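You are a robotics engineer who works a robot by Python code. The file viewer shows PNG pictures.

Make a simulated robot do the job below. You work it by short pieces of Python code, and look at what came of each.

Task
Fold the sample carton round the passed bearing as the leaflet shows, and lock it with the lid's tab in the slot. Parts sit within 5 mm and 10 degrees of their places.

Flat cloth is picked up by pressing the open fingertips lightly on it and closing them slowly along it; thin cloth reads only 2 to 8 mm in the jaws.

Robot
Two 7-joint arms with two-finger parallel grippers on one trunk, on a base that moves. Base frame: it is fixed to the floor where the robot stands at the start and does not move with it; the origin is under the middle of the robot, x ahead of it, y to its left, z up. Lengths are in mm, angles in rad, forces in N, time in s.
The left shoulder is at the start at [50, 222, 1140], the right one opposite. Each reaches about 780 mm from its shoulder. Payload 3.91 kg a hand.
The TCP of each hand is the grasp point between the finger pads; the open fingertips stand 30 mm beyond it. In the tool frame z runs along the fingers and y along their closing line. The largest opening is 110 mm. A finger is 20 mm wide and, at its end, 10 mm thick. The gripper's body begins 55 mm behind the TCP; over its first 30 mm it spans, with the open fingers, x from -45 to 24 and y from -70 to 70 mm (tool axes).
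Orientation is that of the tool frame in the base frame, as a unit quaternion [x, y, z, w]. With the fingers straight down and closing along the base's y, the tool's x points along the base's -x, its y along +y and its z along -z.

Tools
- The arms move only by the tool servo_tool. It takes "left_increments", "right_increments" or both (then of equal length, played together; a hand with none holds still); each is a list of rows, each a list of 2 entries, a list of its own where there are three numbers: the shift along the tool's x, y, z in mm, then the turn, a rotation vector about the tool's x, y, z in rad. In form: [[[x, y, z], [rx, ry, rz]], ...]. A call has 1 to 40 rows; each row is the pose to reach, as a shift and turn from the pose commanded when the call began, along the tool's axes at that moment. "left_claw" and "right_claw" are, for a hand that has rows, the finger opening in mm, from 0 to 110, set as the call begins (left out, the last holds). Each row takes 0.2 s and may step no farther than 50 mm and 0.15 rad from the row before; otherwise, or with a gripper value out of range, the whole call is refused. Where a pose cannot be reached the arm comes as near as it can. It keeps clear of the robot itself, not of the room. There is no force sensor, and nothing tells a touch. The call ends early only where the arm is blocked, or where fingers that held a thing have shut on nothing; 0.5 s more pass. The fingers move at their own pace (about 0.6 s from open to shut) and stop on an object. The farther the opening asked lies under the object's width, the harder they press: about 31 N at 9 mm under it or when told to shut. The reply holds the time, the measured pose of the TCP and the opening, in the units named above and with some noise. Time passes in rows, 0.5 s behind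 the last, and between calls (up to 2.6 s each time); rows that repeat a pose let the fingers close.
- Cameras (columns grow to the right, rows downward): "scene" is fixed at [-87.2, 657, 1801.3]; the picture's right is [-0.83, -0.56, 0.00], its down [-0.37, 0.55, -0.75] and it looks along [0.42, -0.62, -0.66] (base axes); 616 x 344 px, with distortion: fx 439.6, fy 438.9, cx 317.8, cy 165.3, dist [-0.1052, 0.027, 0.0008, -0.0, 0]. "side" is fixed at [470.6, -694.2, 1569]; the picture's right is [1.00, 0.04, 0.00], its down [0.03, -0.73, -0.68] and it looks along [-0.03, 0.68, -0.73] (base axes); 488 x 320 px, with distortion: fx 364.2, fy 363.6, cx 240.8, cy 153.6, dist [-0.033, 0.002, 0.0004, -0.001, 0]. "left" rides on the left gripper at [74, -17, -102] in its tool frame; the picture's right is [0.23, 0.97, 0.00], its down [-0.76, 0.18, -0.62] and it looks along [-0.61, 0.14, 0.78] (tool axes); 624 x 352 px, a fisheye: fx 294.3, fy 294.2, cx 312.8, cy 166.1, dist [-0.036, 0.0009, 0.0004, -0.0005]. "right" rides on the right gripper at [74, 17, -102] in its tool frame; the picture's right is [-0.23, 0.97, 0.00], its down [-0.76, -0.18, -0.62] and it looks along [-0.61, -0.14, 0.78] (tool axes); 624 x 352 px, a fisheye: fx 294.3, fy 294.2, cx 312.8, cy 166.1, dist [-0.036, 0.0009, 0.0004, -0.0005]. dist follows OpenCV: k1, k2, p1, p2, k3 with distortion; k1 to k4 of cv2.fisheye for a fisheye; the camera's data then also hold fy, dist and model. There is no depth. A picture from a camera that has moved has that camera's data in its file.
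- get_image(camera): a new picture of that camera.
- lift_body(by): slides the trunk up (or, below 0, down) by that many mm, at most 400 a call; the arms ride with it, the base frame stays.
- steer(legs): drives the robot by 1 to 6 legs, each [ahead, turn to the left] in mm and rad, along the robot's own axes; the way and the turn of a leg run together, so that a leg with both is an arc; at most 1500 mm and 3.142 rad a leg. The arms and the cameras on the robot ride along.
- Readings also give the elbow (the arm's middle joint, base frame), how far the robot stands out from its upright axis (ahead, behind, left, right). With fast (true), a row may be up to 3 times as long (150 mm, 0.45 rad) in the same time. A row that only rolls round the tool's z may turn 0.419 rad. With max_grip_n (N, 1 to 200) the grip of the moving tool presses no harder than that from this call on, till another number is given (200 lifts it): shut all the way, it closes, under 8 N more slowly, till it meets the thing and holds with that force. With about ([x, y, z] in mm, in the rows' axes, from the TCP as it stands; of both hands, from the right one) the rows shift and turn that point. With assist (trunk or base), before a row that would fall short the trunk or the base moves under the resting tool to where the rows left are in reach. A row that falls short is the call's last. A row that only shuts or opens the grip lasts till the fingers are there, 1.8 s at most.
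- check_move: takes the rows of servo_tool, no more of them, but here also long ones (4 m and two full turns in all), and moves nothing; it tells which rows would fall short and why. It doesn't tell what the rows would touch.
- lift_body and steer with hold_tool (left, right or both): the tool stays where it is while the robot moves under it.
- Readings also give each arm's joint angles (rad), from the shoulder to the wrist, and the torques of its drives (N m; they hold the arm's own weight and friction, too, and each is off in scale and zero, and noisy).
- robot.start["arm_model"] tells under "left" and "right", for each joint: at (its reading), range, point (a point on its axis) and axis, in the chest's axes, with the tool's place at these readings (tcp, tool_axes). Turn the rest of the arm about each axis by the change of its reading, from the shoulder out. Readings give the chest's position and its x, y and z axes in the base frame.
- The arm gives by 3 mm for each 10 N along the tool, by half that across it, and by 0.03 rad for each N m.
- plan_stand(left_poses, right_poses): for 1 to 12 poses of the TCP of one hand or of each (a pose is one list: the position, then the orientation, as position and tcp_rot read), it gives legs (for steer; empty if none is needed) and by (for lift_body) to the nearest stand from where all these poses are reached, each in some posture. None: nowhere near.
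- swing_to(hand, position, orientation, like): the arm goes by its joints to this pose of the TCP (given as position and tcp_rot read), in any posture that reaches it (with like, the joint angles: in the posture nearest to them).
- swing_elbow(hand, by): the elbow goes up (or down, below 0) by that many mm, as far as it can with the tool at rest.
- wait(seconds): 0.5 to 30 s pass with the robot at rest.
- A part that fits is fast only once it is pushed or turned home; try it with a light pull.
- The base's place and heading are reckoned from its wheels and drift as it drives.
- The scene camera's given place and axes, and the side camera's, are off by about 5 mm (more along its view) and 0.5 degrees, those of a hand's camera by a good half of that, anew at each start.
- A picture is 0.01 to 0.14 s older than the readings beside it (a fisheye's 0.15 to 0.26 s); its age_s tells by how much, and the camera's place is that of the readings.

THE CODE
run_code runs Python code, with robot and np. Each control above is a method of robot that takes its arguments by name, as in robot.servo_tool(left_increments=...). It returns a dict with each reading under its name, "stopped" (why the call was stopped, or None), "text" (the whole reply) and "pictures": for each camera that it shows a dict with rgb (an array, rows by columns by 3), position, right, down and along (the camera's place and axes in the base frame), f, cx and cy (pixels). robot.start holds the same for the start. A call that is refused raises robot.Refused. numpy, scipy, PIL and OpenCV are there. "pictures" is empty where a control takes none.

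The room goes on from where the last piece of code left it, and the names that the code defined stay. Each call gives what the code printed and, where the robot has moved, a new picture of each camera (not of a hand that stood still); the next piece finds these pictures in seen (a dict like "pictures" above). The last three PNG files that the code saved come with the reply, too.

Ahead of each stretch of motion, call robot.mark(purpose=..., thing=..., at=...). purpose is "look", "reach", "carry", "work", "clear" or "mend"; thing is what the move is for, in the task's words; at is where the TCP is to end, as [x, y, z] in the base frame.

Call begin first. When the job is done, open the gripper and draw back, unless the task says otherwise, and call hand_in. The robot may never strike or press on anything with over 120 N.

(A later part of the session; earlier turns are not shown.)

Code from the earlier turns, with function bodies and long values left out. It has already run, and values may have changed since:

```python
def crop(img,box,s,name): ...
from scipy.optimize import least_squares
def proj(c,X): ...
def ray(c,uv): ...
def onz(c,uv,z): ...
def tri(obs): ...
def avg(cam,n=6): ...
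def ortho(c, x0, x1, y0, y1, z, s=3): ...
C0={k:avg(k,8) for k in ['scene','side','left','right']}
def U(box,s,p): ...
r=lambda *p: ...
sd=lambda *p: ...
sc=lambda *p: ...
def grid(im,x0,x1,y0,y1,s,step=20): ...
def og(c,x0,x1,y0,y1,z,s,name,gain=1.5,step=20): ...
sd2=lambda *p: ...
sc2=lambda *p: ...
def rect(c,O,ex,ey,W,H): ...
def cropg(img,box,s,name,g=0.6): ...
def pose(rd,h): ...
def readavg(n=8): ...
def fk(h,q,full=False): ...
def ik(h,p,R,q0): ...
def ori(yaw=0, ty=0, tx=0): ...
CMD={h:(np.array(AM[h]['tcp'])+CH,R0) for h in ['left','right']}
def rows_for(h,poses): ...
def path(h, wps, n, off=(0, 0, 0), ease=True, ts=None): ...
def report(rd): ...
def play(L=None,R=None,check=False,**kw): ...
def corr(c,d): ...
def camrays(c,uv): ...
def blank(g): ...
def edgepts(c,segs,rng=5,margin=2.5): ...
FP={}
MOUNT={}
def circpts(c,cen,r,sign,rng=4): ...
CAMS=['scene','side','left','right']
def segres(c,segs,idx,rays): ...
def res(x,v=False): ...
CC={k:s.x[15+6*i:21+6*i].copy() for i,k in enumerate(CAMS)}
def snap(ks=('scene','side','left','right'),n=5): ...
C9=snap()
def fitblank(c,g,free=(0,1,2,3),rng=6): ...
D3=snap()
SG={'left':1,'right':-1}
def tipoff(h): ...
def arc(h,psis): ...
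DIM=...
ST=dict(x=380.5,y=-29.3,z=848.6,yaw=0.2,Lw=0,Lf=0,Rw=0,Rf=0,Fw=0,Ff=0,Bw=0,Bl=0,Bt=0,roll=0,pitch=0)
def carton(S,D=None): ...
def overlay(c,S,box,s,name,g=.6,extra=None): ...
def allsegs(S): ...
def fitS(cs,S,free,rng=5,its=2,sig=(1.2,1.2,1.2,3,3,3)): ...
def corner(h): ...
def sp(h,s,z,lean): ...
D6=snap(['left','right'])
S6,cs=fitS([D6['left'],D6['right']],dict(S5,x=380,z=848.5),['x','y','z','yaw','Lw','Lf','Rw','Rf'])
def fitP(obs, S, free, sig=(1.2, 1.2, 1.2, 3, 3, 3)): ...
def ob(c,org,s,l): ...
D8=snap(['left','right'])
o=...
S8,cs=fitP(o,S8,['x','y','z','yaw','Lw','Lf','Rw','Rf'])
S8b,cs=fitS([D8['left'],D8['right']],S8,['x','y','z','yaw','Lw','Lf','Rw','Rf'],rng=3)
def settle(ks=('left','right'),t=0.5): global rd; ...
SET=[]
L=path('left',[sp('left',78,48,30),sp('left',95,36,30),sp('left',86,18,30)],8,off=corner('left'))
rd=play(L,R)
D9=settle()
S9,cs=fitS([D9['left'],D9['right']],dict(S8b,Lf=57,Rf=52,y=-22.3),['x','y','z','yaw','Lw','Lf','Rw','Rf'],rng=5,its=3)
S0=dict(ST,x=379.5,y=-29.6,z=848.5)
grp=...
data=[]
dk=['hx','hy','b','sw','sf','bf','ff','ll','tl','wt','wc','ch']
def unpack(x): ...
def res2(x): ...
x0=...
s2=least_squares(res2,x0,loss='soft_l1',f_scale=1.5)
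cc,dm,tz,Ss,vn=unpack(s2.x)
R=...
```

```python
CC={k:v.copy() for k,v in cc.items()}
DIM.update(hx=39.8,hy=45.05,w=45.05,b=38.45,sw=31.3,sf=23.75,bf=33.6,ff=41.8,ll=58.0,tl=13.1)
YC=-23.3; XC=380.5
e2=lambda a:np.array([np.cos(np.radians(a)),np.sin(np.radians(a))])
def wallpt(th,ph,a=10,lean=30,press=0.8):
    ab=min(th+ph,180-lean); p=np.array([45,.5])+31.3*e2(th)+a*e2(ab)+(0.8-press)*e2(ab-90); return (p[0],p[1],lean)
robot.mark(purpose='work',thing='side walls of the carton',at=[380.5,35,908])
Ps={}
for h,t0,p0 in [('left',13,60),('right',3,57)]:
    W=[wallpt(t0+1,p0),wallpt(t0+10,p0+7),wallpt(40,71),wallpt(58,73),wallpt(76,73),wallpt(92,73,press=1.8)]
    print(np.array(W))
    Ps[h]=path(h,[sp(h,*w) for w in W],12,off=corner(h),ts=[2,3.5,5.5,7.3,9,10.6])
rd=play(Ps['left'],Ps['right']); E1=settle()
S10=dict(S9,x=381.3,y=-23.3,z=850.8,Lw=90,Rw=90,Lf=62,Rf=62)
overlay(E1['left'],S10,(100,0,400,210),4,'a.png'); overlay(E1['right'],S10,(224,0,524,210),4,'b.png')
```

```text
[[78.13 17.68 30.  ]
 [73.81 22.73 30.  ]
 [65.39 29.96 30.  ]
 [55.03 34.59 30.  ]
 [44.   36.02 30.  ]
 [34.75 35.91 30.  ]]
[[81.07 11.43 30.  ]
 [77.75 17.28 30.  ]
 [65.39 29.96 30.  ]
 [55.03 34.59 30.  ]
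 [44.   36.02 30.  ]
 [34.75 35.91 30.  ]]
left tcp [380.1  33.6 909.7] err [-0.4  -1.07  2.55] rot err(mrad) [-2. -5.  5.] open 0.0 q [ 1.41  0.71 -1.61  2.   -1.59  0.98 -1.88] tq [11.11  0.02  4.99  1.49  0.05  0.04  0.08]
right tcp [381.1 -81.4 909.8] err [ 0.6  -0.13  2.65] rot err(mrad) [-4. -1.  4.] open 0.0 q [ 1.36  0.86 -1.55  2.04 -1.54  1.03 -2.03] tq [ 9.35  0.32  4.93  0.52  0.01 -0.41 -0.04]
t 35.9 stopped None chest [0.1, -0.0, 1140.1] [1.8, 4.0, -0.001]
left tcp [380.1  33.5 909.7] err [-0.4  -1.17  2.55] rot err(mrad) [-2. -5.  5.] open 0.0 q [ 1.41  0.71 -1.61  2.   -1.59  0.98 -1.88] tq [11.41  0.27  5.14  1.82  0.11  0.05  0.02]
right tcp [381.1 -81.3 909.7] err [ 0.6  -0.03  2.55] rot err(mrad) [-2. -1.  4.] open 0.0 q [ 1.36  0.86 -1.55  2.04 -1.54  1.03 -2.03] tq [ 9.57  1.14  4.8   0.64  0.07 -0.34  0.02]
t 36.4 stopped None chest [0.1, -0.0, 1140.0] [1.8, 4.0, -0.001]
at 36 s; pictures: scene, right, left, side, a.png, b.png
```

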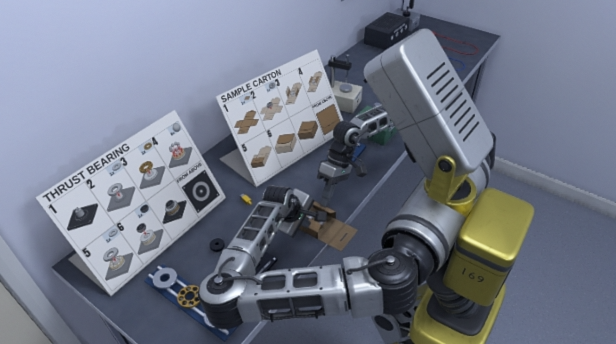

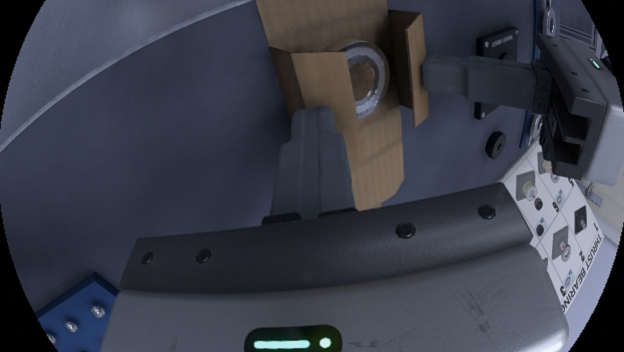

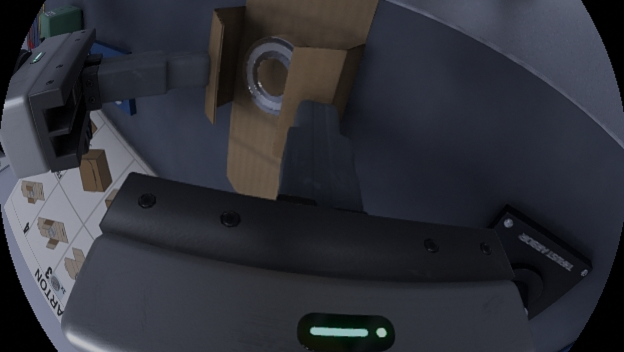

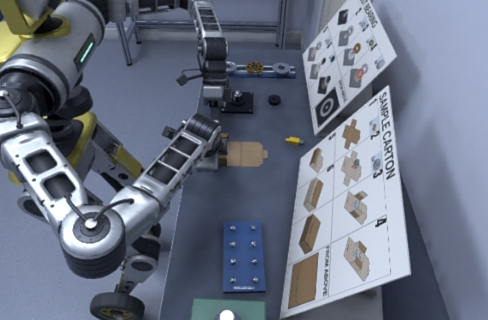

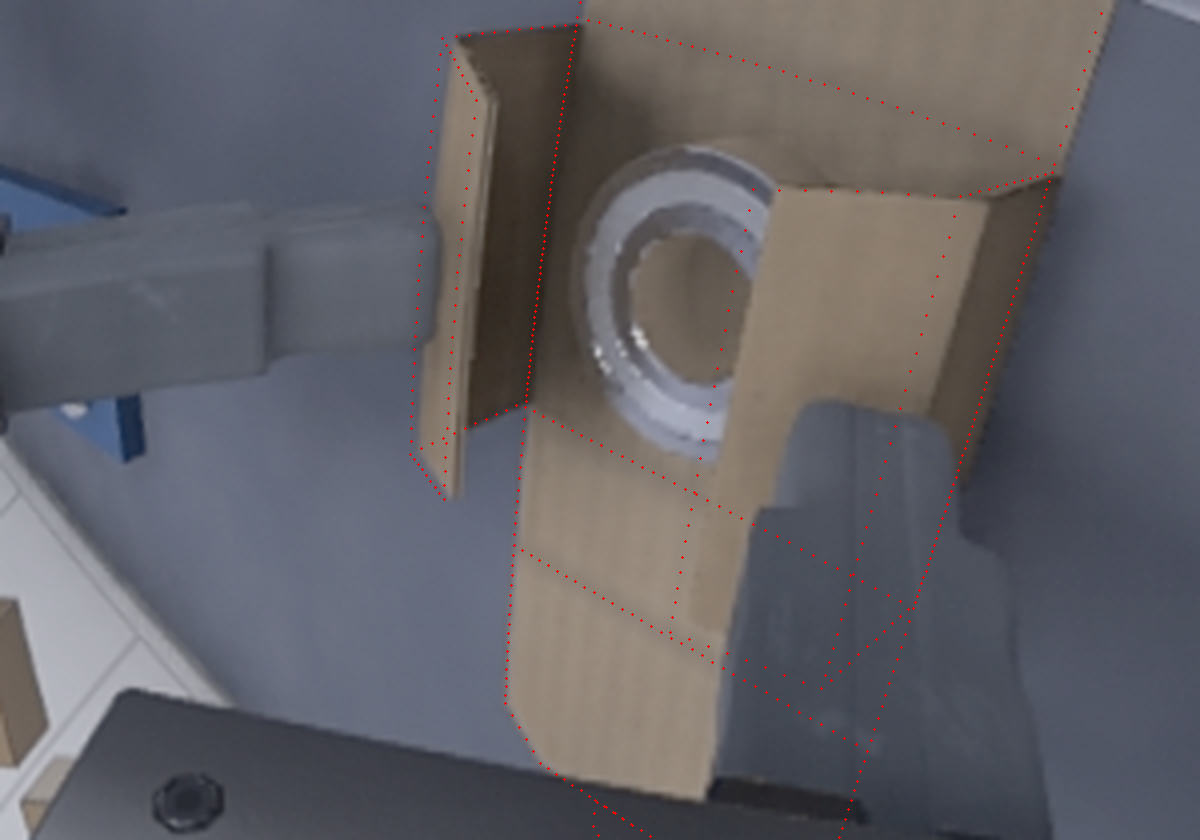

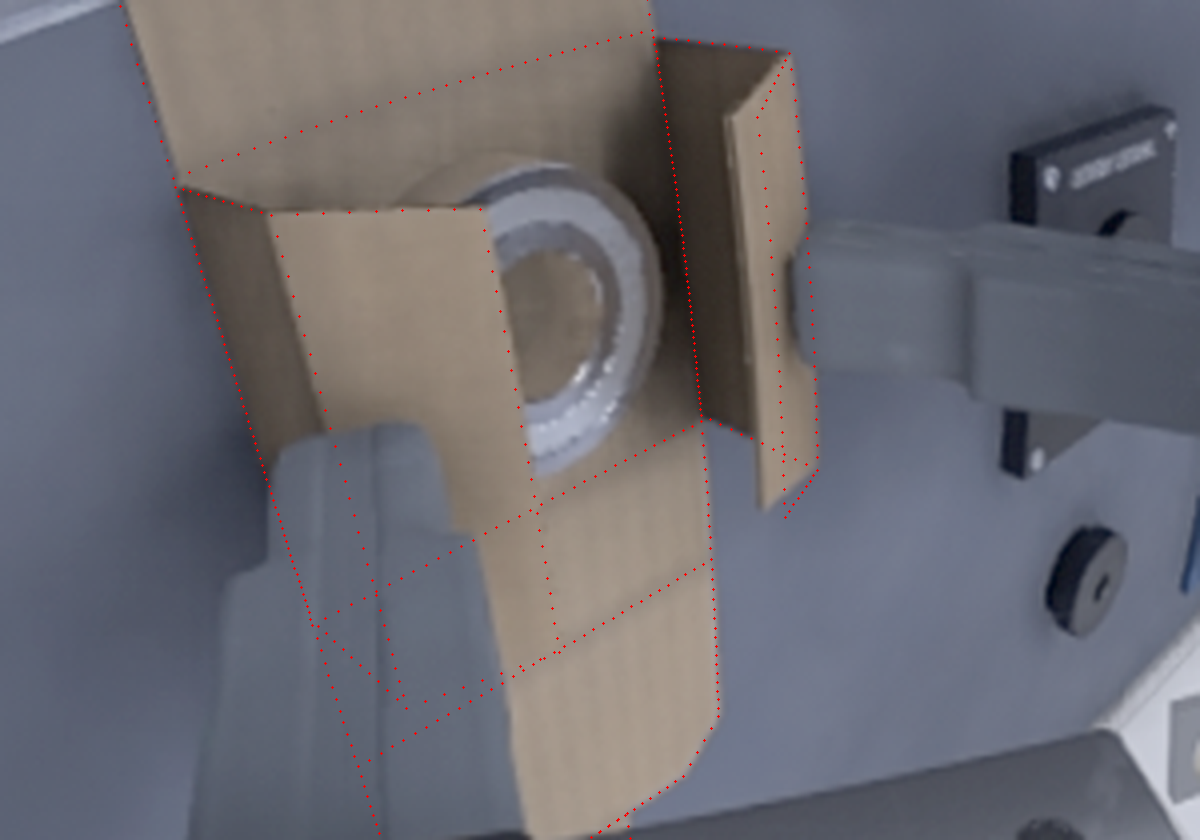

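```python
robot.mark(purpose='work',thing='side walls of the carton',at=[380.5,18,904])
Ps={}
for h,t0 in [('left',86),('right',90)]:
    W=[tuple(np.array([34.75,35.9+1.2])+31.8*(e2(t)-e2(t0)))+(30,) for t in (100,112,124)]
    Ps[h]=path(h,[sp(h,*w) for w in W],5,off=corner(h))
rd=play(Ps['left'],Ps['right']); E2=settle()
S11=dict(S10,Lw=124,Rw=124,Lf=60,Rf=58)
overlay(E2['left'],S11,(100,0,400,210),4,'a.png'); overlay(E2['right'],S11,(224,0,524,210),4,'b.png')
```

```text
left tcp [380.3  13.9 903.4] err [-0.2  -0.78  0.43] rot err(mrad) [-0. -1.  4.] open 0.0 q [ 1.4   0.64 -1.62  1.98 -1.62  0.98 -1.84] tq [12.87  0.22  6.31  1.25 -0.01 -0.23 -0.01]
right tcp [381.2 -63.4 904.1] err [0.7  0.09 1.21] rot err(mrad) [-4.  1.  4.] open 0.0 q [ 1.35  0.8  -1.56  2.02 -1.58  1.02 -1.98] tq [10.32  1.33  5.53  1.06  0.03 -0.41  0.07]
t 37.8 stopped None chest [0.2, -0.0, 1140.0] [1.8, 4.0, -0.001]
left tcp [380.6  14.  903.3] err [ 0.1  -0.68  0.33] rot err(mrad) [-0. -1.  4.] open 0.0 q [ 1.4   0.64 -1.62  1.97 -1.62  0.98 -1.84] tq [13.5   0.74  6.59  1.52 -0.06 -0.22  0.03]
right tcp [381.2 -63.5 904.2] err [ 0.7  -0.01  1.31] rot err(mrad) [-4. -1.  4.] open 0.0 q [ 1.35  0.8  -1.56  2.02 -1.58  1.02 -1.97] tq [10.71  0.86  5.4   1.12  0.24 -0.49  0.01]
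t 38.3 stopped None chest [0.3, -0.0, 1140.0] [1.8, 4.0, -0.001]
at 38 s; pictures: scene, right, left, side, a.png, b.png
```

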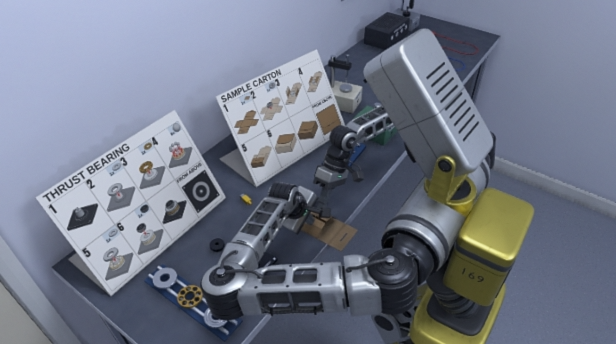

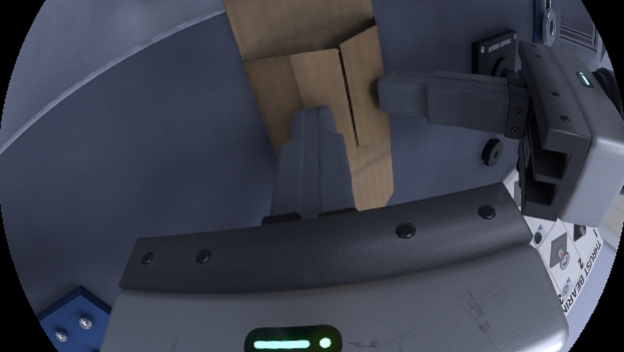

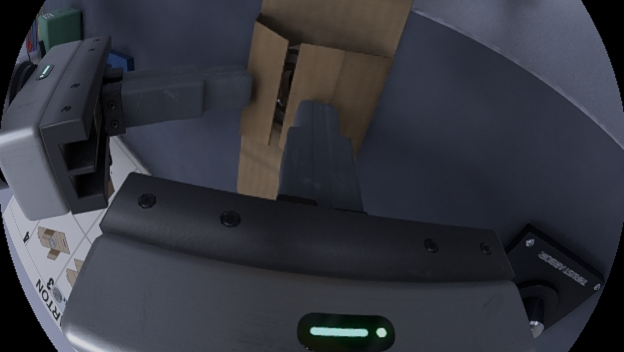

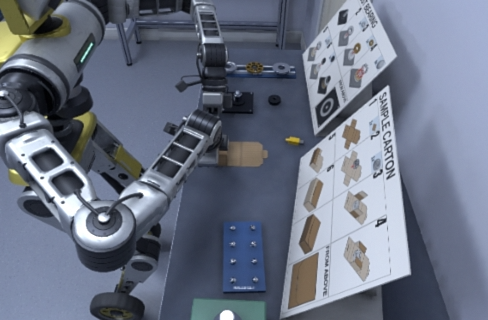

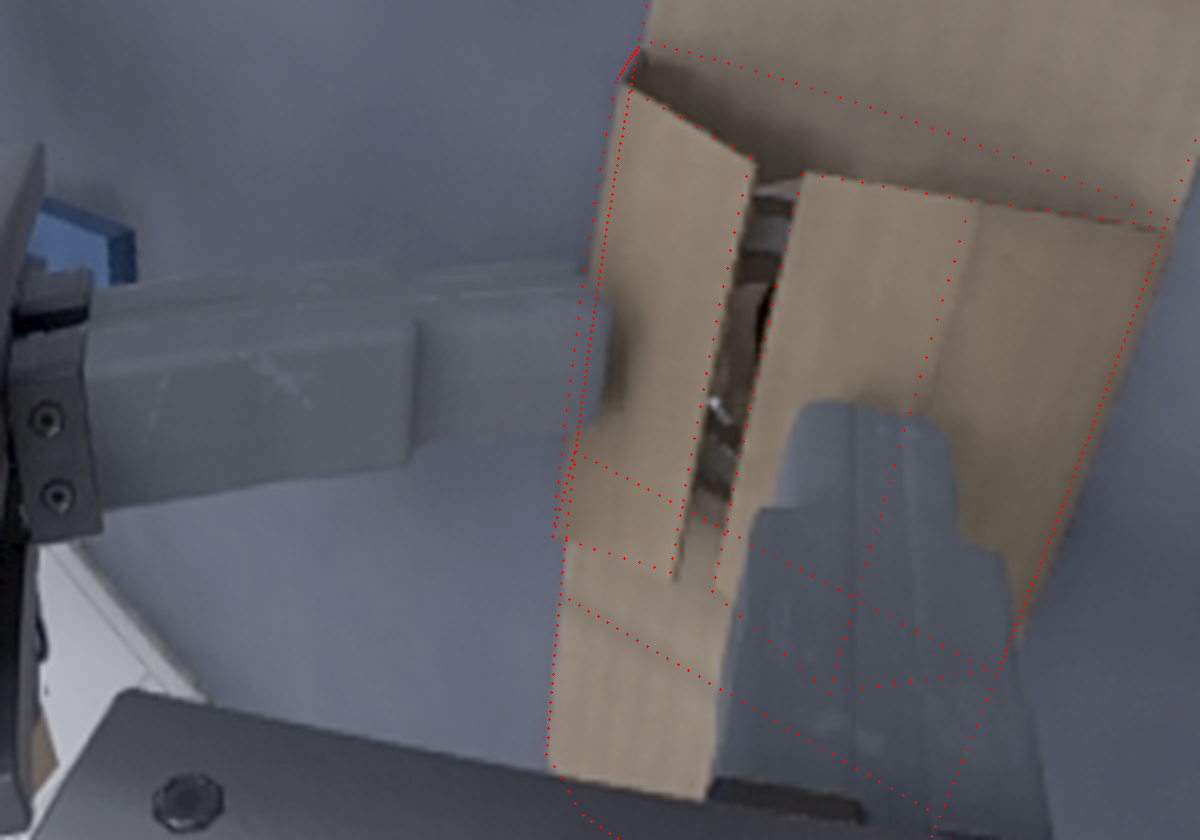

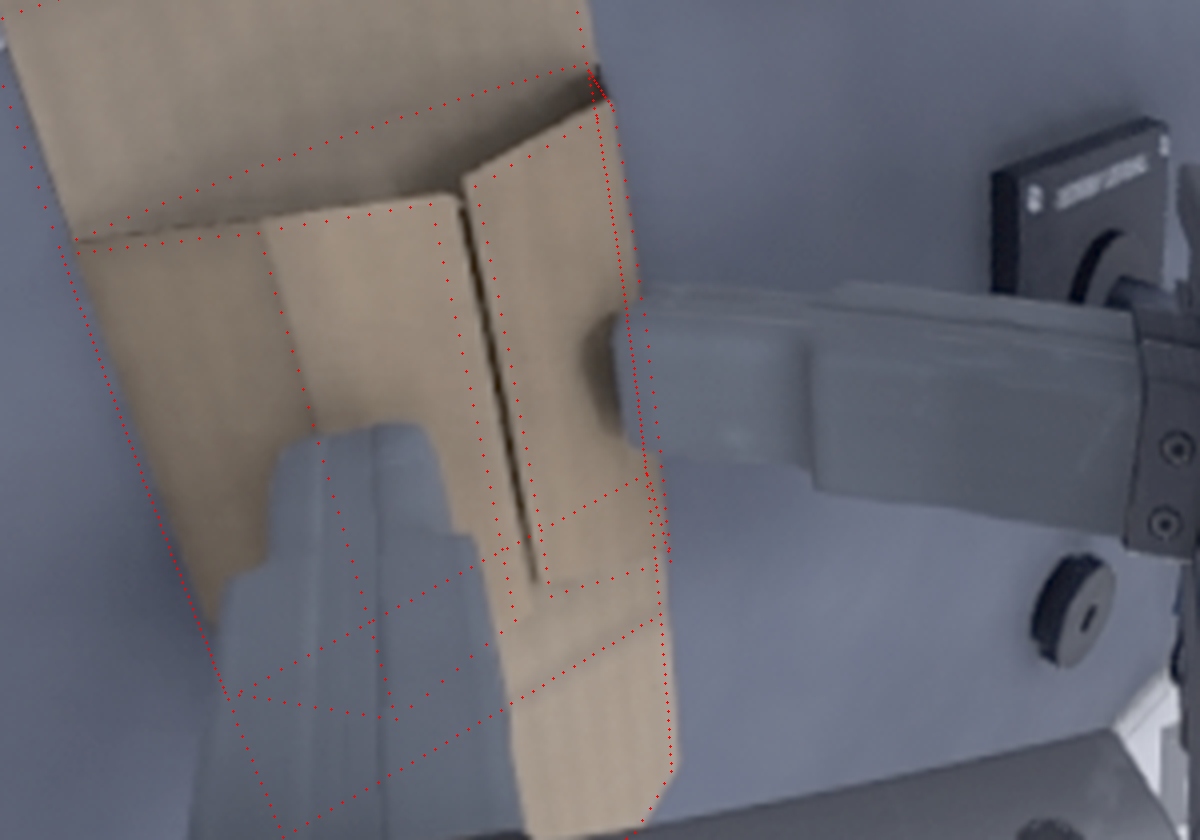

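```python
robot.mark(purpose='clear',thing='side walls of the carton',at=[383,55,935])
Ps={h:path(h,[sp(h,33,40,30),sp(h,50,47,30),sp(h,56,64,28)],6,off=corner(h)) for h in SG}
rd=play(Ps['left'],Ps['right']); E3=settle()
S12=dict(S10,Lw=66,Rw=66,Lf=64,Rf=58)
overlay(E3['left'],S12,(100,0,400,210),4,'a.png'); overlay(E3['right'],S12,(224,0,524,210),4,'b.png')
```

```text
left tcp [381.   55.3 935.4] err [ 0.5   0.13 -0.63] rot err(mrad) [-0. -1.  4.] open 0.0 q [ 1.46  0.76 -1.57  2.03 -1.52  1.07 -1.91] tq [13.18 -0.07  6.73  1.27  0.04 -0.18  0.1 ]
right tcp [ 379.8 -101.8  936.5] err [-0.7  -0.03  0.47] rot err(mrad) [ 4. -3.  3.] open 0.0 q [ 1.41  0.92 -1.51  2.07 -1.47  1.11 -2.05] tq [10.2  -0.06  5.62  0.66  0.25 -0.41 -0.01]
t 39.8 stopped None chest [0.4, -0.0, 1140.0] [1.8, 4.0, -0.001]
left tcp [381.1  55.1 935.2] err [ 0.6  -0.07 -0.83] rot err(mrad) [-0. -1.  4.] open 0.0 q [ 1.46  0.76 -1.57  2.03 -1.52  1.07 -1.91] tq [12.64  0.09  6.58  1.27  0.07 -0.2   0.04]
right tcp [ 379.9 -101.7  936.3] err [-0.6   0.07  0.27] rot err(mrad) [ 4. -1.  4.] open 0.0 q [ 1.41  0.92 -1.51  2.07 -1.47  1.11 -2.05] tq [10.03  0.14  5.38  0.43  0.17 -0.44 -0.01]
t 40.3 stopped None chest [0.4, -0.0, 1140.0] [1.8, 4.0, -0.001]
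at 40 s; pictures: scene, right, left, side, a.png, b.png
```

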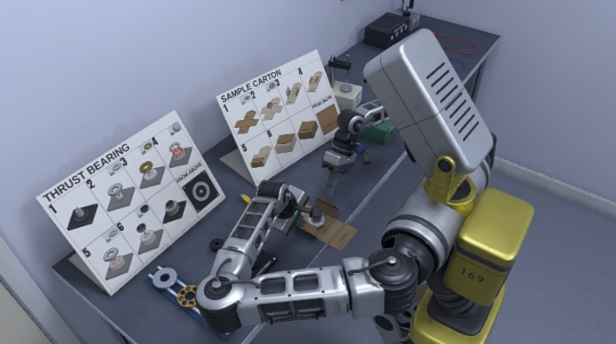

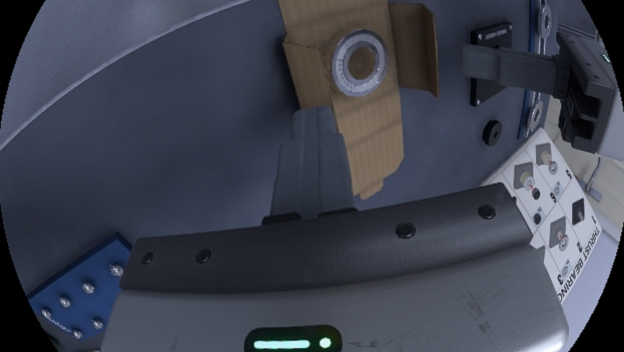

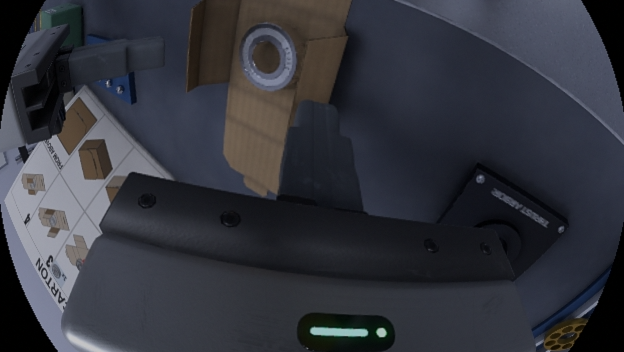

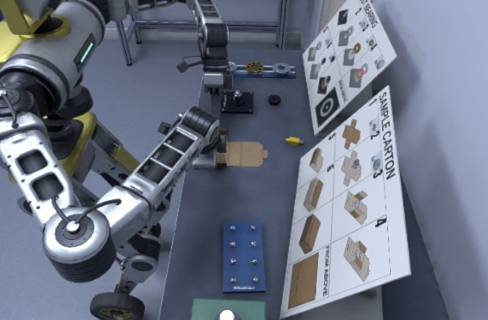

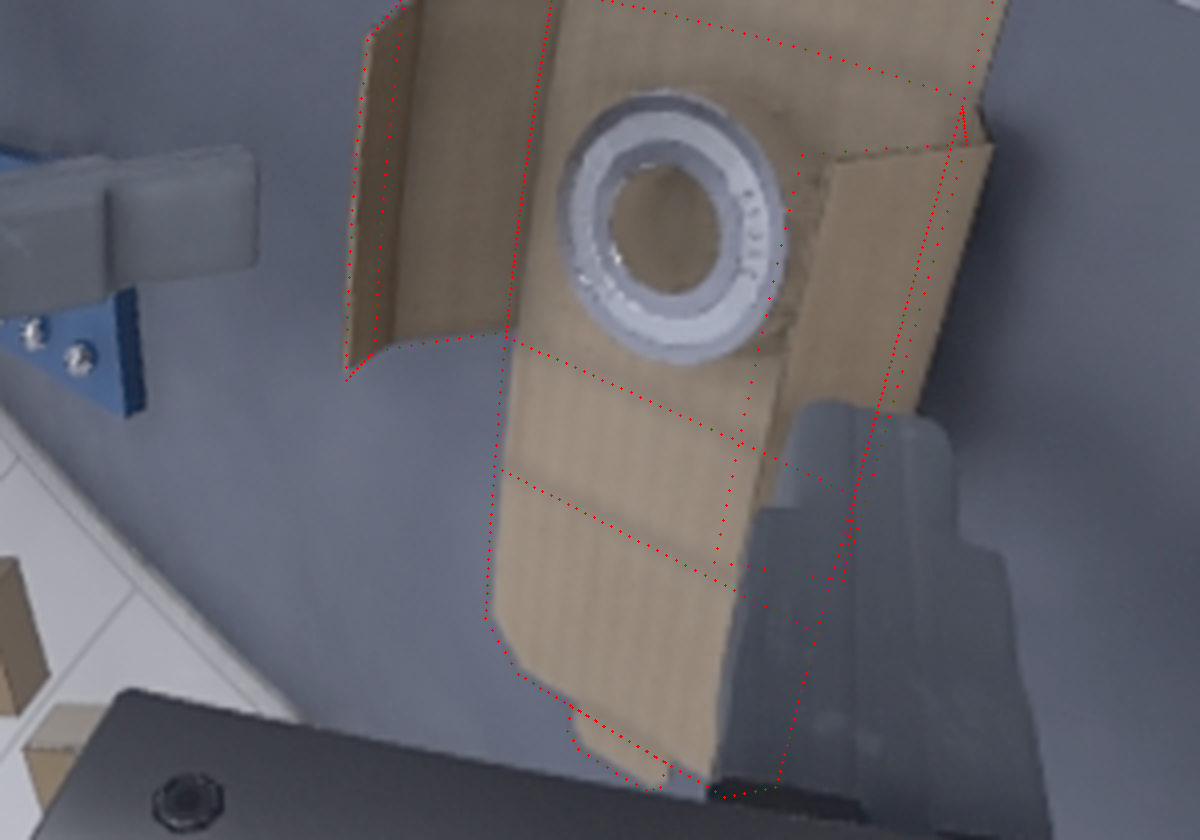

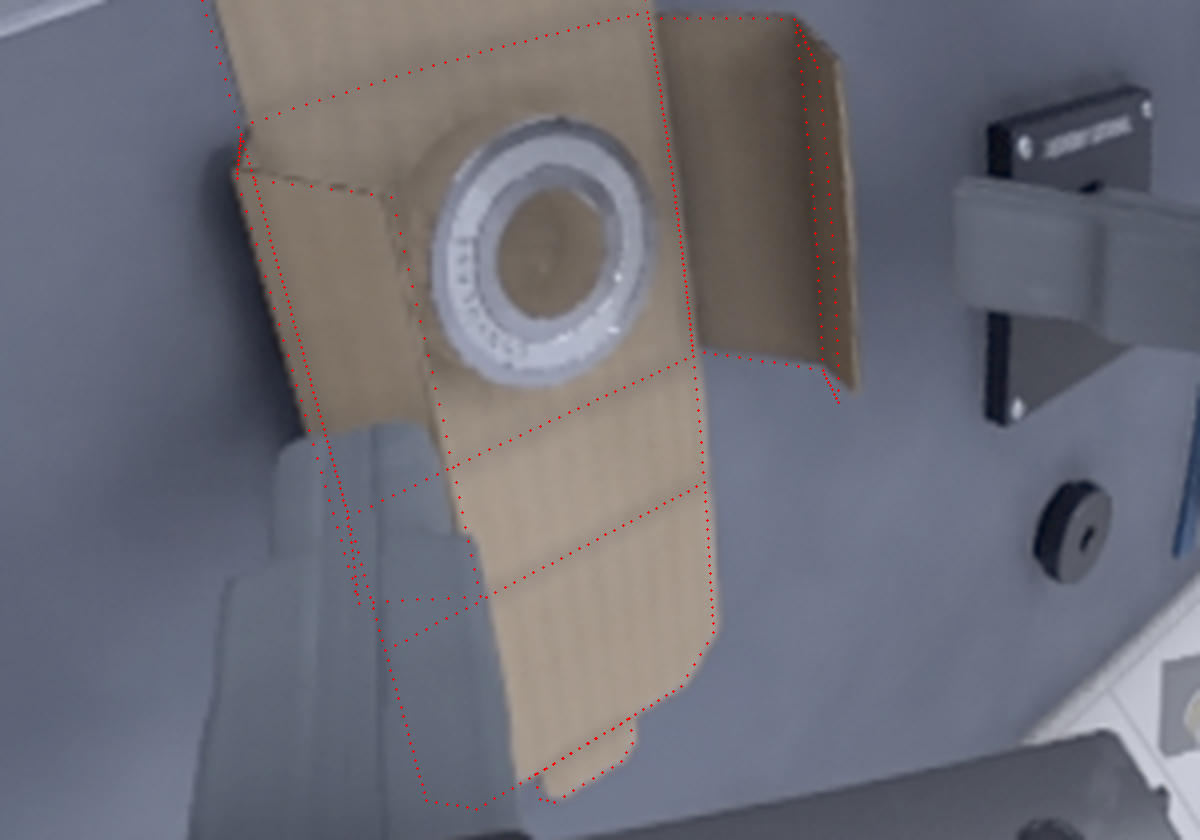

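```python
o=[ob(E3['left'],(100,0),4,[('Lw',0,974,104),('Lw',1,992,145),('Lf',1,833,162),('Rw',3,514,330),('Rw',2,389,345),('Rf',2,348,376),('Rf',1,371,38),('Bl',1,496,614)]),
   ob(E3['right'],(224,0),4,[('Rw',0,251,130),('Rw',1,237,172),('Rf',1,383,196),('Lw',0,656,15),('Lw',1,796,14),('Lw',3,700,349),('Lf',2,857,391),('Lf',1,839,56),('Lw',2,822,366),('Bl',4,718,632),('Bl',3,686,683)])]
S12,cs=fitP(o,S12,['x','y','yaw','Lw','Lf','Rw','Rf'])
P_=carton(S12); print(P_['Lf'],P_['Rf'])
def boxpts(lo,hi,st=6):
    ax=[np.linspace(l,h,max(2,int((h-l)/st)+1)) for l,h in zip(lo,hi)]; g=np.stack(np.meshgrid(*ax,indexing='ij'),-1).reshape(-1,3)
    return g[(np.isclose(g,lo)|np.isclose(g,hi)).any(1)]
def handpts(h,op):
    o=op/2; fg=[]
    for s in (1,-1):
        fg+=[boxpts([-10,o,0],[10,o+10,30],3)*[1,s,1],boxpts([-10,o,-55],[10,o+15,0],4)*[1,s,1]]
    body=boxpts([-45,-56,-115],[24,56,-55]); m=MOUNT[h]
    cam=boxpts([-23,-23,-28],[23,23,2])@np.array([m['right'],m['down'],m['along']])+m['position']
    a=np.linspace(0,6.28,36); wr=np.array([[48*np.cos(t),48*np.sin(t),z] for t in a for z in range(-235,-110,10)])
    return np.vstack(fg),np.vstack([body,cam,wr])
from scipy.spatial import cKDTree
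def clear(Lp,Rp,lo,ro):
    A=np.vstack(handpts('left',lo)); B=np.vstack(handpts('right',ro))
    A=Lp[1].apply(A)+Lp[0]; B=Rp[1].apply(B)+Rp[0]; d,i=cKDTree(A).query(B); return round(d.min(),1),B[d.argmin()].round()
def tableclear(h,P,op):
    out=[]
    for pts in handpts(h,op):
        X=P[1].apply(pts)+P[0]; dx=np.maximum(313-X[:,0],0); dz=X[:,2]-850; out.append(round(np.where(dx>0,np.hypot(dx,np.maximum(dz,0)),dz).min(),1))
    return out
def at(pt,R,off): return (np.array(pt,float)-R.apply(off),R)
for tx in (15,22,28):
  for ty in (-35,-45):
    A=at([414,-21.5,883],ori(0,0,tx),[-10,0,30]); B=at([354,-21.5-30,884],ori(0,ty,0),[-10,-9.5,30])
    print(tx,ty,clear(A,B,72,0),ik('left',*A,np.array(rd['left_joint angles'])),ik('right',*B,np.array(rd['right_joint angles'])))
```

```text
{'x': 380.6, 'y': -21.9, 'yaw': 0.2, 'Lw': 63.8, 'Lf': 60.0, 'Rw': 63.8, 'Rf': 55.9}
res [ 0.3  0.3 -0.7  0.1  0.5 -0.1  0.9 -0.1 -1.1  0.4  0.1 -0.5 -0.3 -0.5 -0.1  0.6 -0.8 -0.3 -0.1  0.2  0.4 -0.2 -0.8 -0.   1.1  0.3 -0.7 -0.6  0.1  0.7 -0.3
  1.2  1.7 -0.5 -0.1 -0.9 -0.1  0.1]
[[-0.47  0.47 -1.49 -1.23 -2.21  0.47]
 [ 0.12  0.45 -0.08  2.19 -0.97  0.24]]
[[341.97  36.83 878.88]
 [346.87  23.65 898.63]
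 [414.07  23.87 898.63]
 [418.87  37.08 878.88]] [[342.36 -80.93 878.88]
 [347.17 -69.14 899.51]
 [414.37 -68.92 899.51]
 [419.26 -80.68 878.88]]
15 -35 (np.float64(2.5), array([ 351.,  -67., 1021.])) (array([ 1.54,  0.13, -1.66,  1.36, -1.34,  1.56, -1.92]), np.float64(0.008423819302037856)) (array([ 1.3 ,  0.89, -1.54,  2.18, -1.61,  0.94, -1.92]), np.float64(0.0024732382452166105))
15 -45 (np.float64(14.6), array([389., -78., 977.])) (array([ 1.54,  0.13, -1.66,  1.36, -1.34,  1.56, -1.92]), np.float64(0.008423819302037856)) (array([ 1.21,  0.98, -1.51,  2.17, -1.49,  0.77, -2.13]), np.float64(0.0023262192117746226))
22 -35 (np.float64(5.8), array([ 370.,  -71., 1026.])) (array([ 1.5 ,  0.09, -1.63,  1.22, -1.27,  1.65, -2.01]), np.float64(0.011104485641150576)) (array([ 1.3 ,  0.89, -1.54,  2.18, -1.61,  0.94, -1.92]), np.float64(0.0024732382452166105))
22 -45 (np.float64(25.5), array([389., -78., 977.])) (array([ 1.5 ,  0.09, -1.63,  1.22, -1.27,  1.65, -2.01]), np.float64(0.011104485641150576)) (array([ 1.21,  0.98, -1.51,  2.17, -1.49,  0.77, -2.13]), np.float64(0.0023262192117746226))
28 -35 (np.float64(7.7), array([ 383.,  -71., 1026.])) (array([ 1.47,  0.05, -1.61,  1.08, -1.22,  1.73, -2.08]), np.float64(0.014231455382014488)) (array([ 1.3 ,  0.89, -1.54,  2.18, -1.61,  0.94, -1.92]), np.float64(0.0024732382452166105))
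28 -45 (np.float64(28.6), array([ 383.,  -87., 1012.])) (array([ 1.47,  0.05, -1.61,  1.08, -1.22,  1.73, -2.08]), np.float64(0.014231455382014488)) (array([ 1.21,  0.98, -1.51,  2.17, -1.49,  0.77, -2.13]), np.float64(0.0023262192117746226))
at 40 s; pictures: none, as the robot has not moved
```

```python
YC=-21.9; XC=380.7
FA=np.array([-10,0,30.]); LO=np.array([-10,-9.5,30.])
RA=ori(0,0,22)
L=path('left',[([395,5,945],ori(0,14,10)),([410,YC,925],ori(0,0,20)),([411,YC,886],RA)],12,off=FA)
R=path('right',[([325,-118,905],ori(0,-32,-6)),([292,-108,865],ori(0,-32,-12)),([292,-97,820],ori(0,-32,-12))],12,off=LO)
for l,r_ in zip(L,R): print(clear(l,r_,110,0),tableclear('left',l,110),tableclear('right',r_,0), (l[0]+l[1].apply([[0,55,30],[0,-55,30]])).round().tolist())
play(L,R,check=True)
```

```text
(np.float64(68.8), array([383., -83., 914.])) [np.float64(37.0), np.float64(116.4)] [np.float64(54.6), np.float64(107.4)] [[380.0, 86.0, 892.0], [381.0, -12.0, 941.0]]
(np.float64(70.3), array([371., -98., 943.])) [np.float64(48.3), np.float64(127.8)] [np.float64(54.3), np.float64(106.0)] [[380.0, 81.0, 903.0], [382.0, -20.0, 948.0]]
(np.float64(68.4), array([ 376.,  -96., 1012.])) [np.float64(61.1), np.float64(140.3)] [np.float64(53.9), np.float64(104.1)] [[380.0, 74.0, 916.0], [383.0, -29.0, 955.0]]
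(np.float64(62.4), array([ 370., -103., 1014.])) [np.float64(72.6), np.float64(151.2)] [np.float64(53.4), np.float64(102.1)] [[381.0, 66.0, 927.0], [385.0, -39.0, 960.0]]
(np.float64(62.8), array([ 352., -107., 1015.])) [np.float64(79.9), np.float64(157.0)] [np.float64(53.0), np.float64(101.1)] [[383.0, 58.0, 934.0], [388.0, -49.0, 960.0]]
(np.float64(70.5), array([ 333., -106., 1010.])) [np.float64(81.8), np.float64(156.8)] [np.float64(49.0), np.float64(96.8)] [[388.0, 48.0, 936.0], [392.0, -60.0, 953.0]]
(np.float64(85.7), array([ 314., -102.,  994.])) [np.float64(80.1), np.float64(152.3)] [np.float64(36.0), np.float64(82.6)] [[395.0, 39.0, 934.0], [397.0, -71.0, 944.0]]
(np.float64(94.5), array([ 306., -113.,  968.])) [np.float64(76.4), np.float64(145.4)] [np.float64(25.9), np.float64(67.0)] [[400.0, 33.0, 930.0], [400.0, -76.0, 932.0]]
(np.float64(92.8), array([ 307., -115.,  950.])) [np.float64(68.2), np.float64(135.5)] [np.float64(21.0), np.float64(52.8)] [[401.0, 33.0, 922.0], [401.0, -77.0, 922.0]]
(np.float64(92.1), array([ 307., -112.,  937.])) [np.float64(55.5), np.float64(122.2)] [np.float64(20.9), np.float64(39.9)] [[401.0, 33.0, 909.0], [401.0, -77.0, 909.0]]
(np.float64(91.9), array([ 307., -115.,  923.])) [np.float64(44.0), np.float64(110.1)] [np.float64(20.9), np.float64(29.6)] [[402.0, 33.0, 898.0], [402.0, -77.0, 898.0]]
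(np.float64(91.6), array([ 307., -113.,  916.])) [np.float64(36.0), np.float64(101.7)] [np.float64(20.9), np.float64(22.5)] [[402.0, 33.0, 890.0], [402.0, -77.0, 890.0]]
right hand would fall short: row 8 (row 8: joint 4 at its end (1 is at the shoulder); short by 20.0 mm and 0.035 rad; another posture of the arm reaches the last pose; with assist the robot looks for a place from which the rows are in reach)
at 40 s; pictures: scene, side
```

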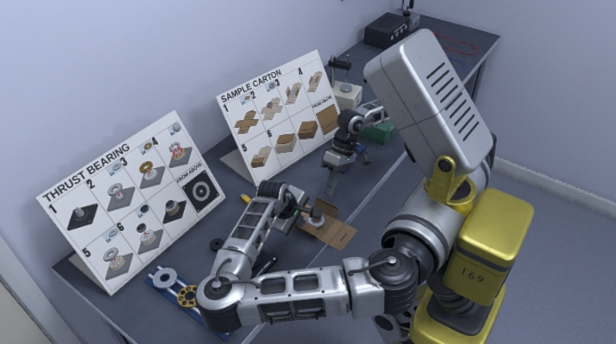

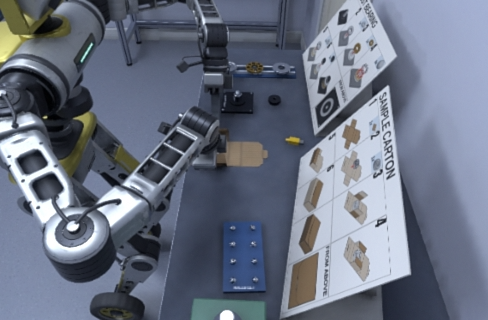

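```python
RB0=ori(0,-30,0)
R=path('right',[([330,-120,893],RB0),([295,-108,860],RB0),([293,-97,821],RB0)],12,off=LO)
q=np.array(rd['right_joint angles'])
for l,r_ in zip(L,R):
    q,e=ik('right',*r_,q); print(clear(l,r_,110,0)[0],tableclear('right',r_,0),q,round(e,1))
XF=XC-39.8; YE=YC-45
def fp(x,z,y,lean): return ([XF+x,YE+y,850+z],ori(0,-lean,0))
FW=[fp(-48,-29,-8,30),fp(-45.8,-7,-8,31),fp(-38.5,8,-7,34),fp(-28,20,-3,38),fp(-17.5,32,6,42),fp(-8.5,42,14,45),fp(0,43.3,15,45),fp(8.5,39.5,15,45),fp(12,33.5,15,45)]
save=dict(CMD); CMD['right']=R[-1]; R2=path('right',FW,20,off=LO); CMD.update(save)
for r_ in R2:
    q,e=ik('right',*r_,q); print(clear(L[-1],r_,74,0)[0],tableclear('right',r_,0),q,round(e,1))
play(L+L[-1:]*20,R+R2,check=True)
```

```text
69.1 [np.float64(54.7), np.float64(107.9)] [ 1.41  0.94 -1.51  2.1  -1.48  1.11 -2.04] 0.0
70.8 [np.float64(53.9), np.float64(106.7)] [ 1.4   0.98 -1.51  2.14 -1.48  1.1  -2.04] 0.0
66.7 [np.float64(52.1), np.float64(104.3)] [ 1.39  1.02 -1.51  2.18 -1.49  1.09 -2.04] 0.0
58.6 [np.float64(48.9), np.float64(100.5)] [ 1.37  1.07 -1.52  2.24 -1.5   1.07 -2.03] 0.0
51.1 [np.float64(44.4), np.float64(95.3)] [ 1.36  1.11 -1.53  2.29 -1.52  1.04 -2.02] 0.0
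49.3 [np.float64(37.6), np.float64(88.2)] [ 1.33  1.13 -1.55  2.34 -1.57  1.02 -1.99] 0.0
59.6 [np.float64(27.1), np.float64(76.3)] [ 1.3   1.13 -1.58  2.38 -1.65  0.99 -1.94] 0.0
68.4 [np.float64(21.3), np.float64(62.8)] [ 1.26  1.12 -1.6   2.4  -1.73  0.96 -1.9 ] 0.0
68.9 [np.float64(19.0), np.float64(50.2)] [ 1.23  1.1  -1.62  2.39 -1.78  0.94 -1.88] 0.0
69.5 [np.float64(19.7), np.float64(38.1)] [ 1.21  1.08 -1.64  2.37 -1.83  0.92 -1.87] 0.0
69.8 [np.float64(19.9), np.float64(28.1)] [ 1.18  1.06 -1.66  2.35 -1.86  0.91 -1.86] 0.0
70.0 [np.float64(20.0), np.float64(21.4)] [ 1.17  1.05 -1.66  2.34 -1.88  0.9  -1.86] 0.0
72.9 [np.float64(20.0), np.float64(21.4)] [ 1.17  1.03 -1.66  2.34 -1.9   0.9  -1.84] 0.0
71.7 [np.float64(20.1), np.float64(21.4)] [ 1.17  1.01 -1.66  2.34 -1.91  0.91 -1.81] 0.0
70.4 [np.float64(20.1), np.float64(21.4)] [ 1.16  0.98 -1.66  2.34 -1.92  0.91 -1.79] 0.0
68.6 [np.float64(20.1), np.float64(21.4)] [ 1.16  0.96 -1.66  2.33 -1.93  0.92 -1.77] 0.0
67.8 [np.float64(20.1), np.float64(21.9)] [ 1.16  0.96 -1.66  2.33 -1.93  0.92 -1.77] 0.0
63.0 [np.float64(19.5), np.float64(28.3)] [ 1.18  0.97 -1.65  2.34 -1.91  0.92 -1.77] 0.0
56.2 [np.float64(18.4), np.float64(38.5)] [ 1.2   0.98 -1.63  2.36 -1.88  0.93 -1.78] 0.0
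52.0 [np.float64(16.3), np.float64(45.6)] [ 1.21  1.   -1.62  2.36 -1.84  0.92 -1.8 ] 0.0
48.3 [np.float64(13.2), np.float64(51.3)] [ 1.22  1.01 -1.6   2.35 -1.79  0.9  -1.84] 0.0
44.9 [np.float64(14.6), np.float64(55.3)] [ 1.22  1.03 -1.58  2.34 -1.73  0.87 -1.88] 0.0
40.7 [np.float64(19.7), np.float64(58.4)] [ 1.22  1.04 -1.57  2.32 -1.68  0.84 -1.94] 0.0
36.0 [np.float64(25.8), np.float64(61.3)] [ 1.22  1.04 -1.55  2.31 -1.64  0.82 -1.97] 0.0
31.2 [np.float64(31.5), np.float64(64.0)] [ 1.22  1.04 -1.54  2.29 -1.6   0.8  -2.  ] 0.0
25.6 [np.float64(37.6), np.float64(67.5)] [ 1.22  1.03 -1.52  2.28 -1.57  0.78 -2.03] 0.0
23.1 [np.float64(41.7), np.float64(69.2)] [ 1.21  1.03 -1.51  2.26 -1.53  0.77 -2.06] 0.0
21.6 [np.float64(42.9), np.float64(70.5)] [ 1.22  1.01 -1.5   2.24 -1.51  0.78 -2.07] 0.0
22.2 [np.float64(41.9), np.float64(69.5)] [ 1.22  1.   -1.5   2.21 -1.5   0.78 -2.09] 0.0
24.0 [np.float64(39.1), np.float64(66.7)] [ 1.21  1.   -1.5   2.19 -1.49  0.78 -2.11] 0.0
24.7 [np.float64(36.1), np.float64(63.7)] [ 1.21  0.99 -1.5   2.18 -1.49  0.78 -2.12] 0.0
23.5 [np.float64(33.1), np.float64(60.7)] [ 1.2   0.99 -1.51  2.17 -1.49  0.77 -2.13] 0.0
every row is in reach
at 40 s; pictures: scene, side
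```

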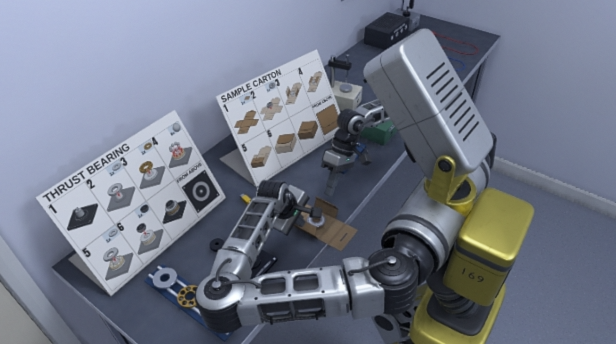

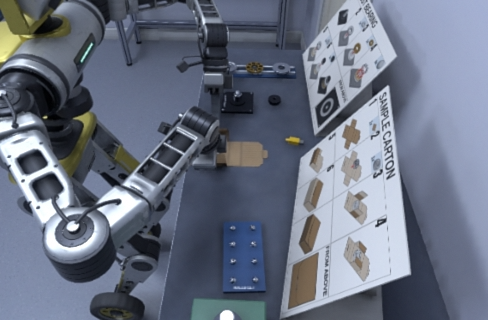

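```python
robot.mark(purpose='reach',thing='side flaps of the carton',at=L[-1][0].round().tolist())
rd=play(L,R,left_claw=110); E4=settle()
overlay(E4['left'],S12,(130,0,500,220),3,'a.png'); overlay(E4['right'],S12,(254,0,624,220),3,'b.png')
```

```text
left tcp [413.9 -22.6 918. ] err [ 0.93 -0.7   0.44] rot err(mrad) [-4.  0. -1.] open 110.1 q [ 1.52  0.1  -1.68  1.23 -1.23  1.61 -2.02] tq [16.58  0.54  6.13  1.05  0.18  0.32  0.1 ]
right tcp [ 283.1 -102.9  851.2] err [ 0.1   0.87 -0.53] rot err(mrad) [-4.  2.  1.] open 0.0 q [ 1.16  1.03 -1.68  2.33 -1.9   0.89 -1.85] tq [ 7.08  1.28  4.08  2.62  0.04 -0.36  0.02]
t 43.2 stopped None chest [0.7, -0.6, 1145.1] [1.8, 4.0, -0.001]
left tcp [413.7 -22.6 918.4] err [ 0.73 -0.7   0.84] rot err(mrad) [-4. -2.  1.] open 110.1 q [ 1.52  0.1  -1.68  1.24 -1.23  1.61 -2.01] tq [16.36  0.11  6.08  0.57  0.25  0.36  0.03]
right tcp [ 283.  -102.7  851.5] err [ 0.    1.07 -0.23] rot err(mrad) [-4. -1.  2.] open 0.0 q [ 1.16  1.03 -1.68  2.33 -1.9   0.89 -1.85] tq [ 7.73  2.05  4.58  2.38  0.13 -0.47 -0.04]
t 44.1 stopped None chest [0.7, -0.5, 1145.1] [1.8, 4.0, -0.001]
at 44 s; pictures: scene, right, left, side, a.png, b.png
```

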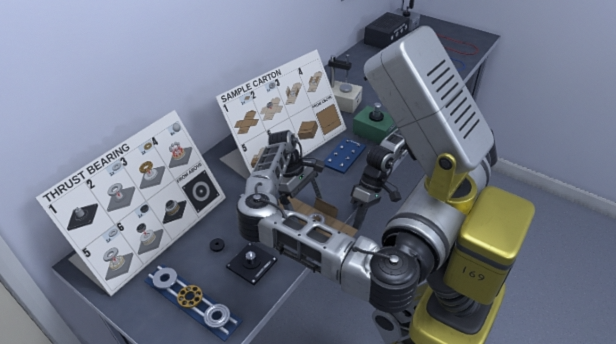

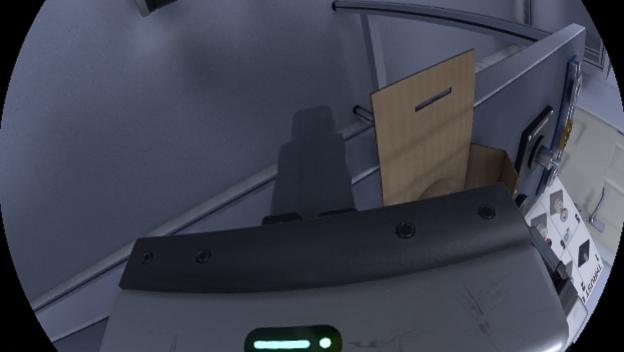

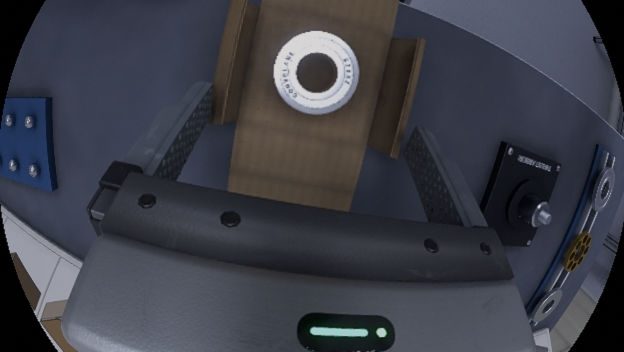

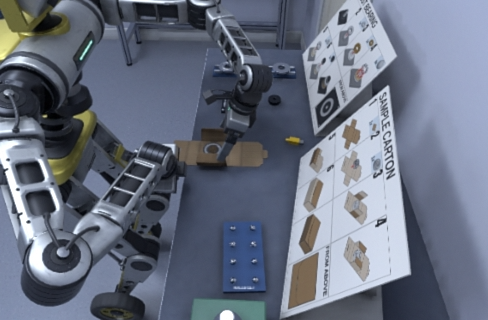

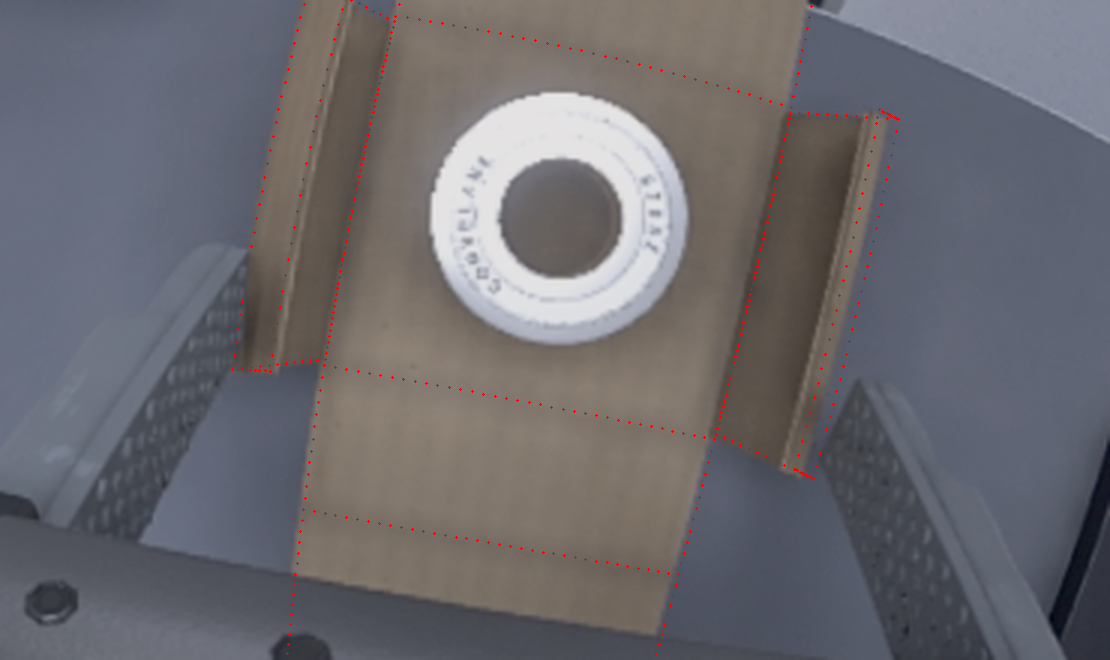

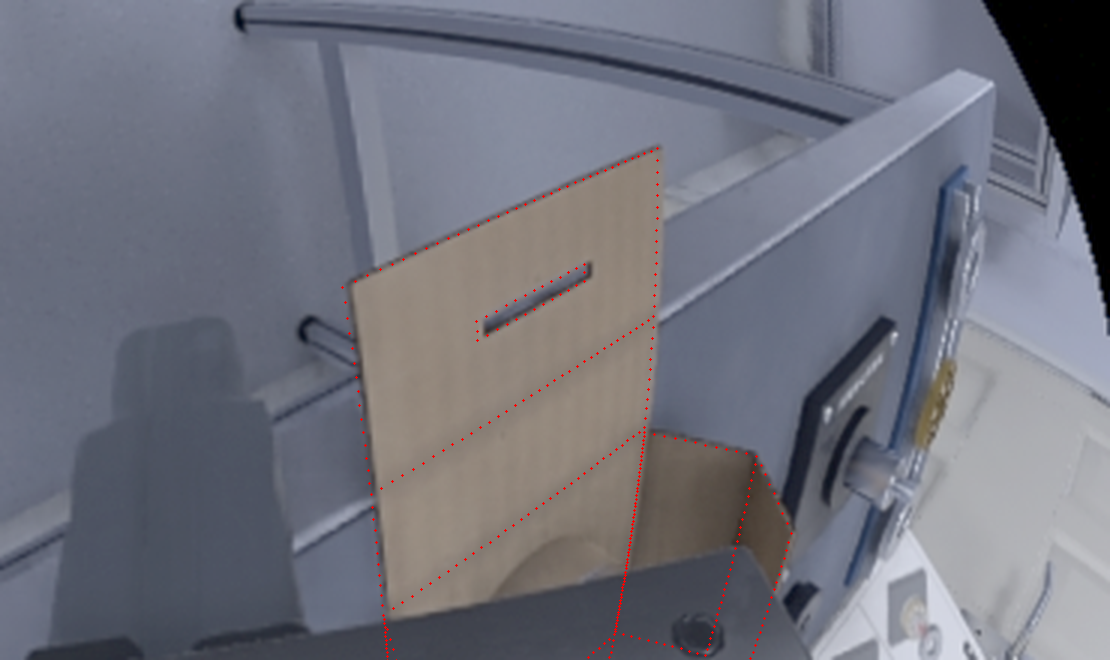

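```python
robot.mark(purpose='work',thing='side flaps of the carton',at=[413,-21.5,914])
rd=play(path('left',[([410.5,YC+.5,882.3],RA)],3,off=FA))
rd=play([CMD['left']],left_claw=74); E5=settle(('left','right','side'))
S13=dict(S12,Lw=90,Rw=90,Lf=90,Rf=90)
overlay(E5['left'],S13,(170,0,470,220),4,'a.png'); overlay(E5['side'],S13,(165,110,285,190),8,'b.png')
```

```text
left tcp [412.  -21.1 915.2] err [-0.47  0.3   1.34] rot err(mrad) [-6. -2.  1.] open 110.1 q [ 1.52  0.1  -1.68  1.24 -1.23  1.6  -2.01] tq [15.69  0.45  5.73  1.03  0.18  0.41  0.08]
right tcp [ 283.  -102.8  851.4] err [ 0.    0.97 -0.33] rot err(mrad) [-6.  0.  0.] open 0.0 q [ 1.16  1.03 -1.68  2.33 -1.9   0.89 -1.85] tq [ 7.51  1.69  4.39  2.39  0.12 -0.43 -0.01]
t 44.8 stopped None chest [0.7, -0.5, 1145.1] [1.8, 4.0, -0.001]
left tcp [412.  -20.9 914.7] err [-0.47  0.5   0.84] rot err(mrad) [-4. -2.  1.] open 74.0 q [ 1.52  0.1  -1.68  1.24 -1.23  1.6  -2.01] tq [16.51 -0.27  5.97  0.69  0.25  0.42  0.1 ]
right tcp [ 282.9 -102.8  851.4] err [-0.1   0.97 -0.33] rot err(mrad) [-4.  1. -2.] open 0.0 q [ 1.16  1.03 -1.68  2.33 -1.9   0.89 -1.85] tq [ 7.7   1.72  4.41  2.44  0.07 -0.45 -0.02]
t 45.6 stopped None chest [0.6, -0.5, 1145.1] [1.8, 4.0, -0.001]
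left tcp [412. -21. 915.] err [-0.47  0.4   1.14] rot err(mrad) [-4. -2.  1.] open 74.0 q [ 1.52  0.1  -1.68  1.24 -1.23  1.6  -2.01] tq [16.01  0.03  5.94  0.72  0.22  0.31  0.03]
right tcp [ 283.  -102.8  851.5] err [ 0.    0.97 -0.23] rot err(mrad) [-4.  1. -2.] open 0.0 q [ 1.16  1.03 -1.68  2.33 -1.9   0.89 -1.85] tq [ 7.54  1.73  4.13  2.28  0.15 -0.47  0.01]
t 46.5 stopped None chest [0.7, -0.5, 1145.1] [1.8, 4.0, -0.001]
at 47 s; pictures: scene, left, side, a.png, b.png
```

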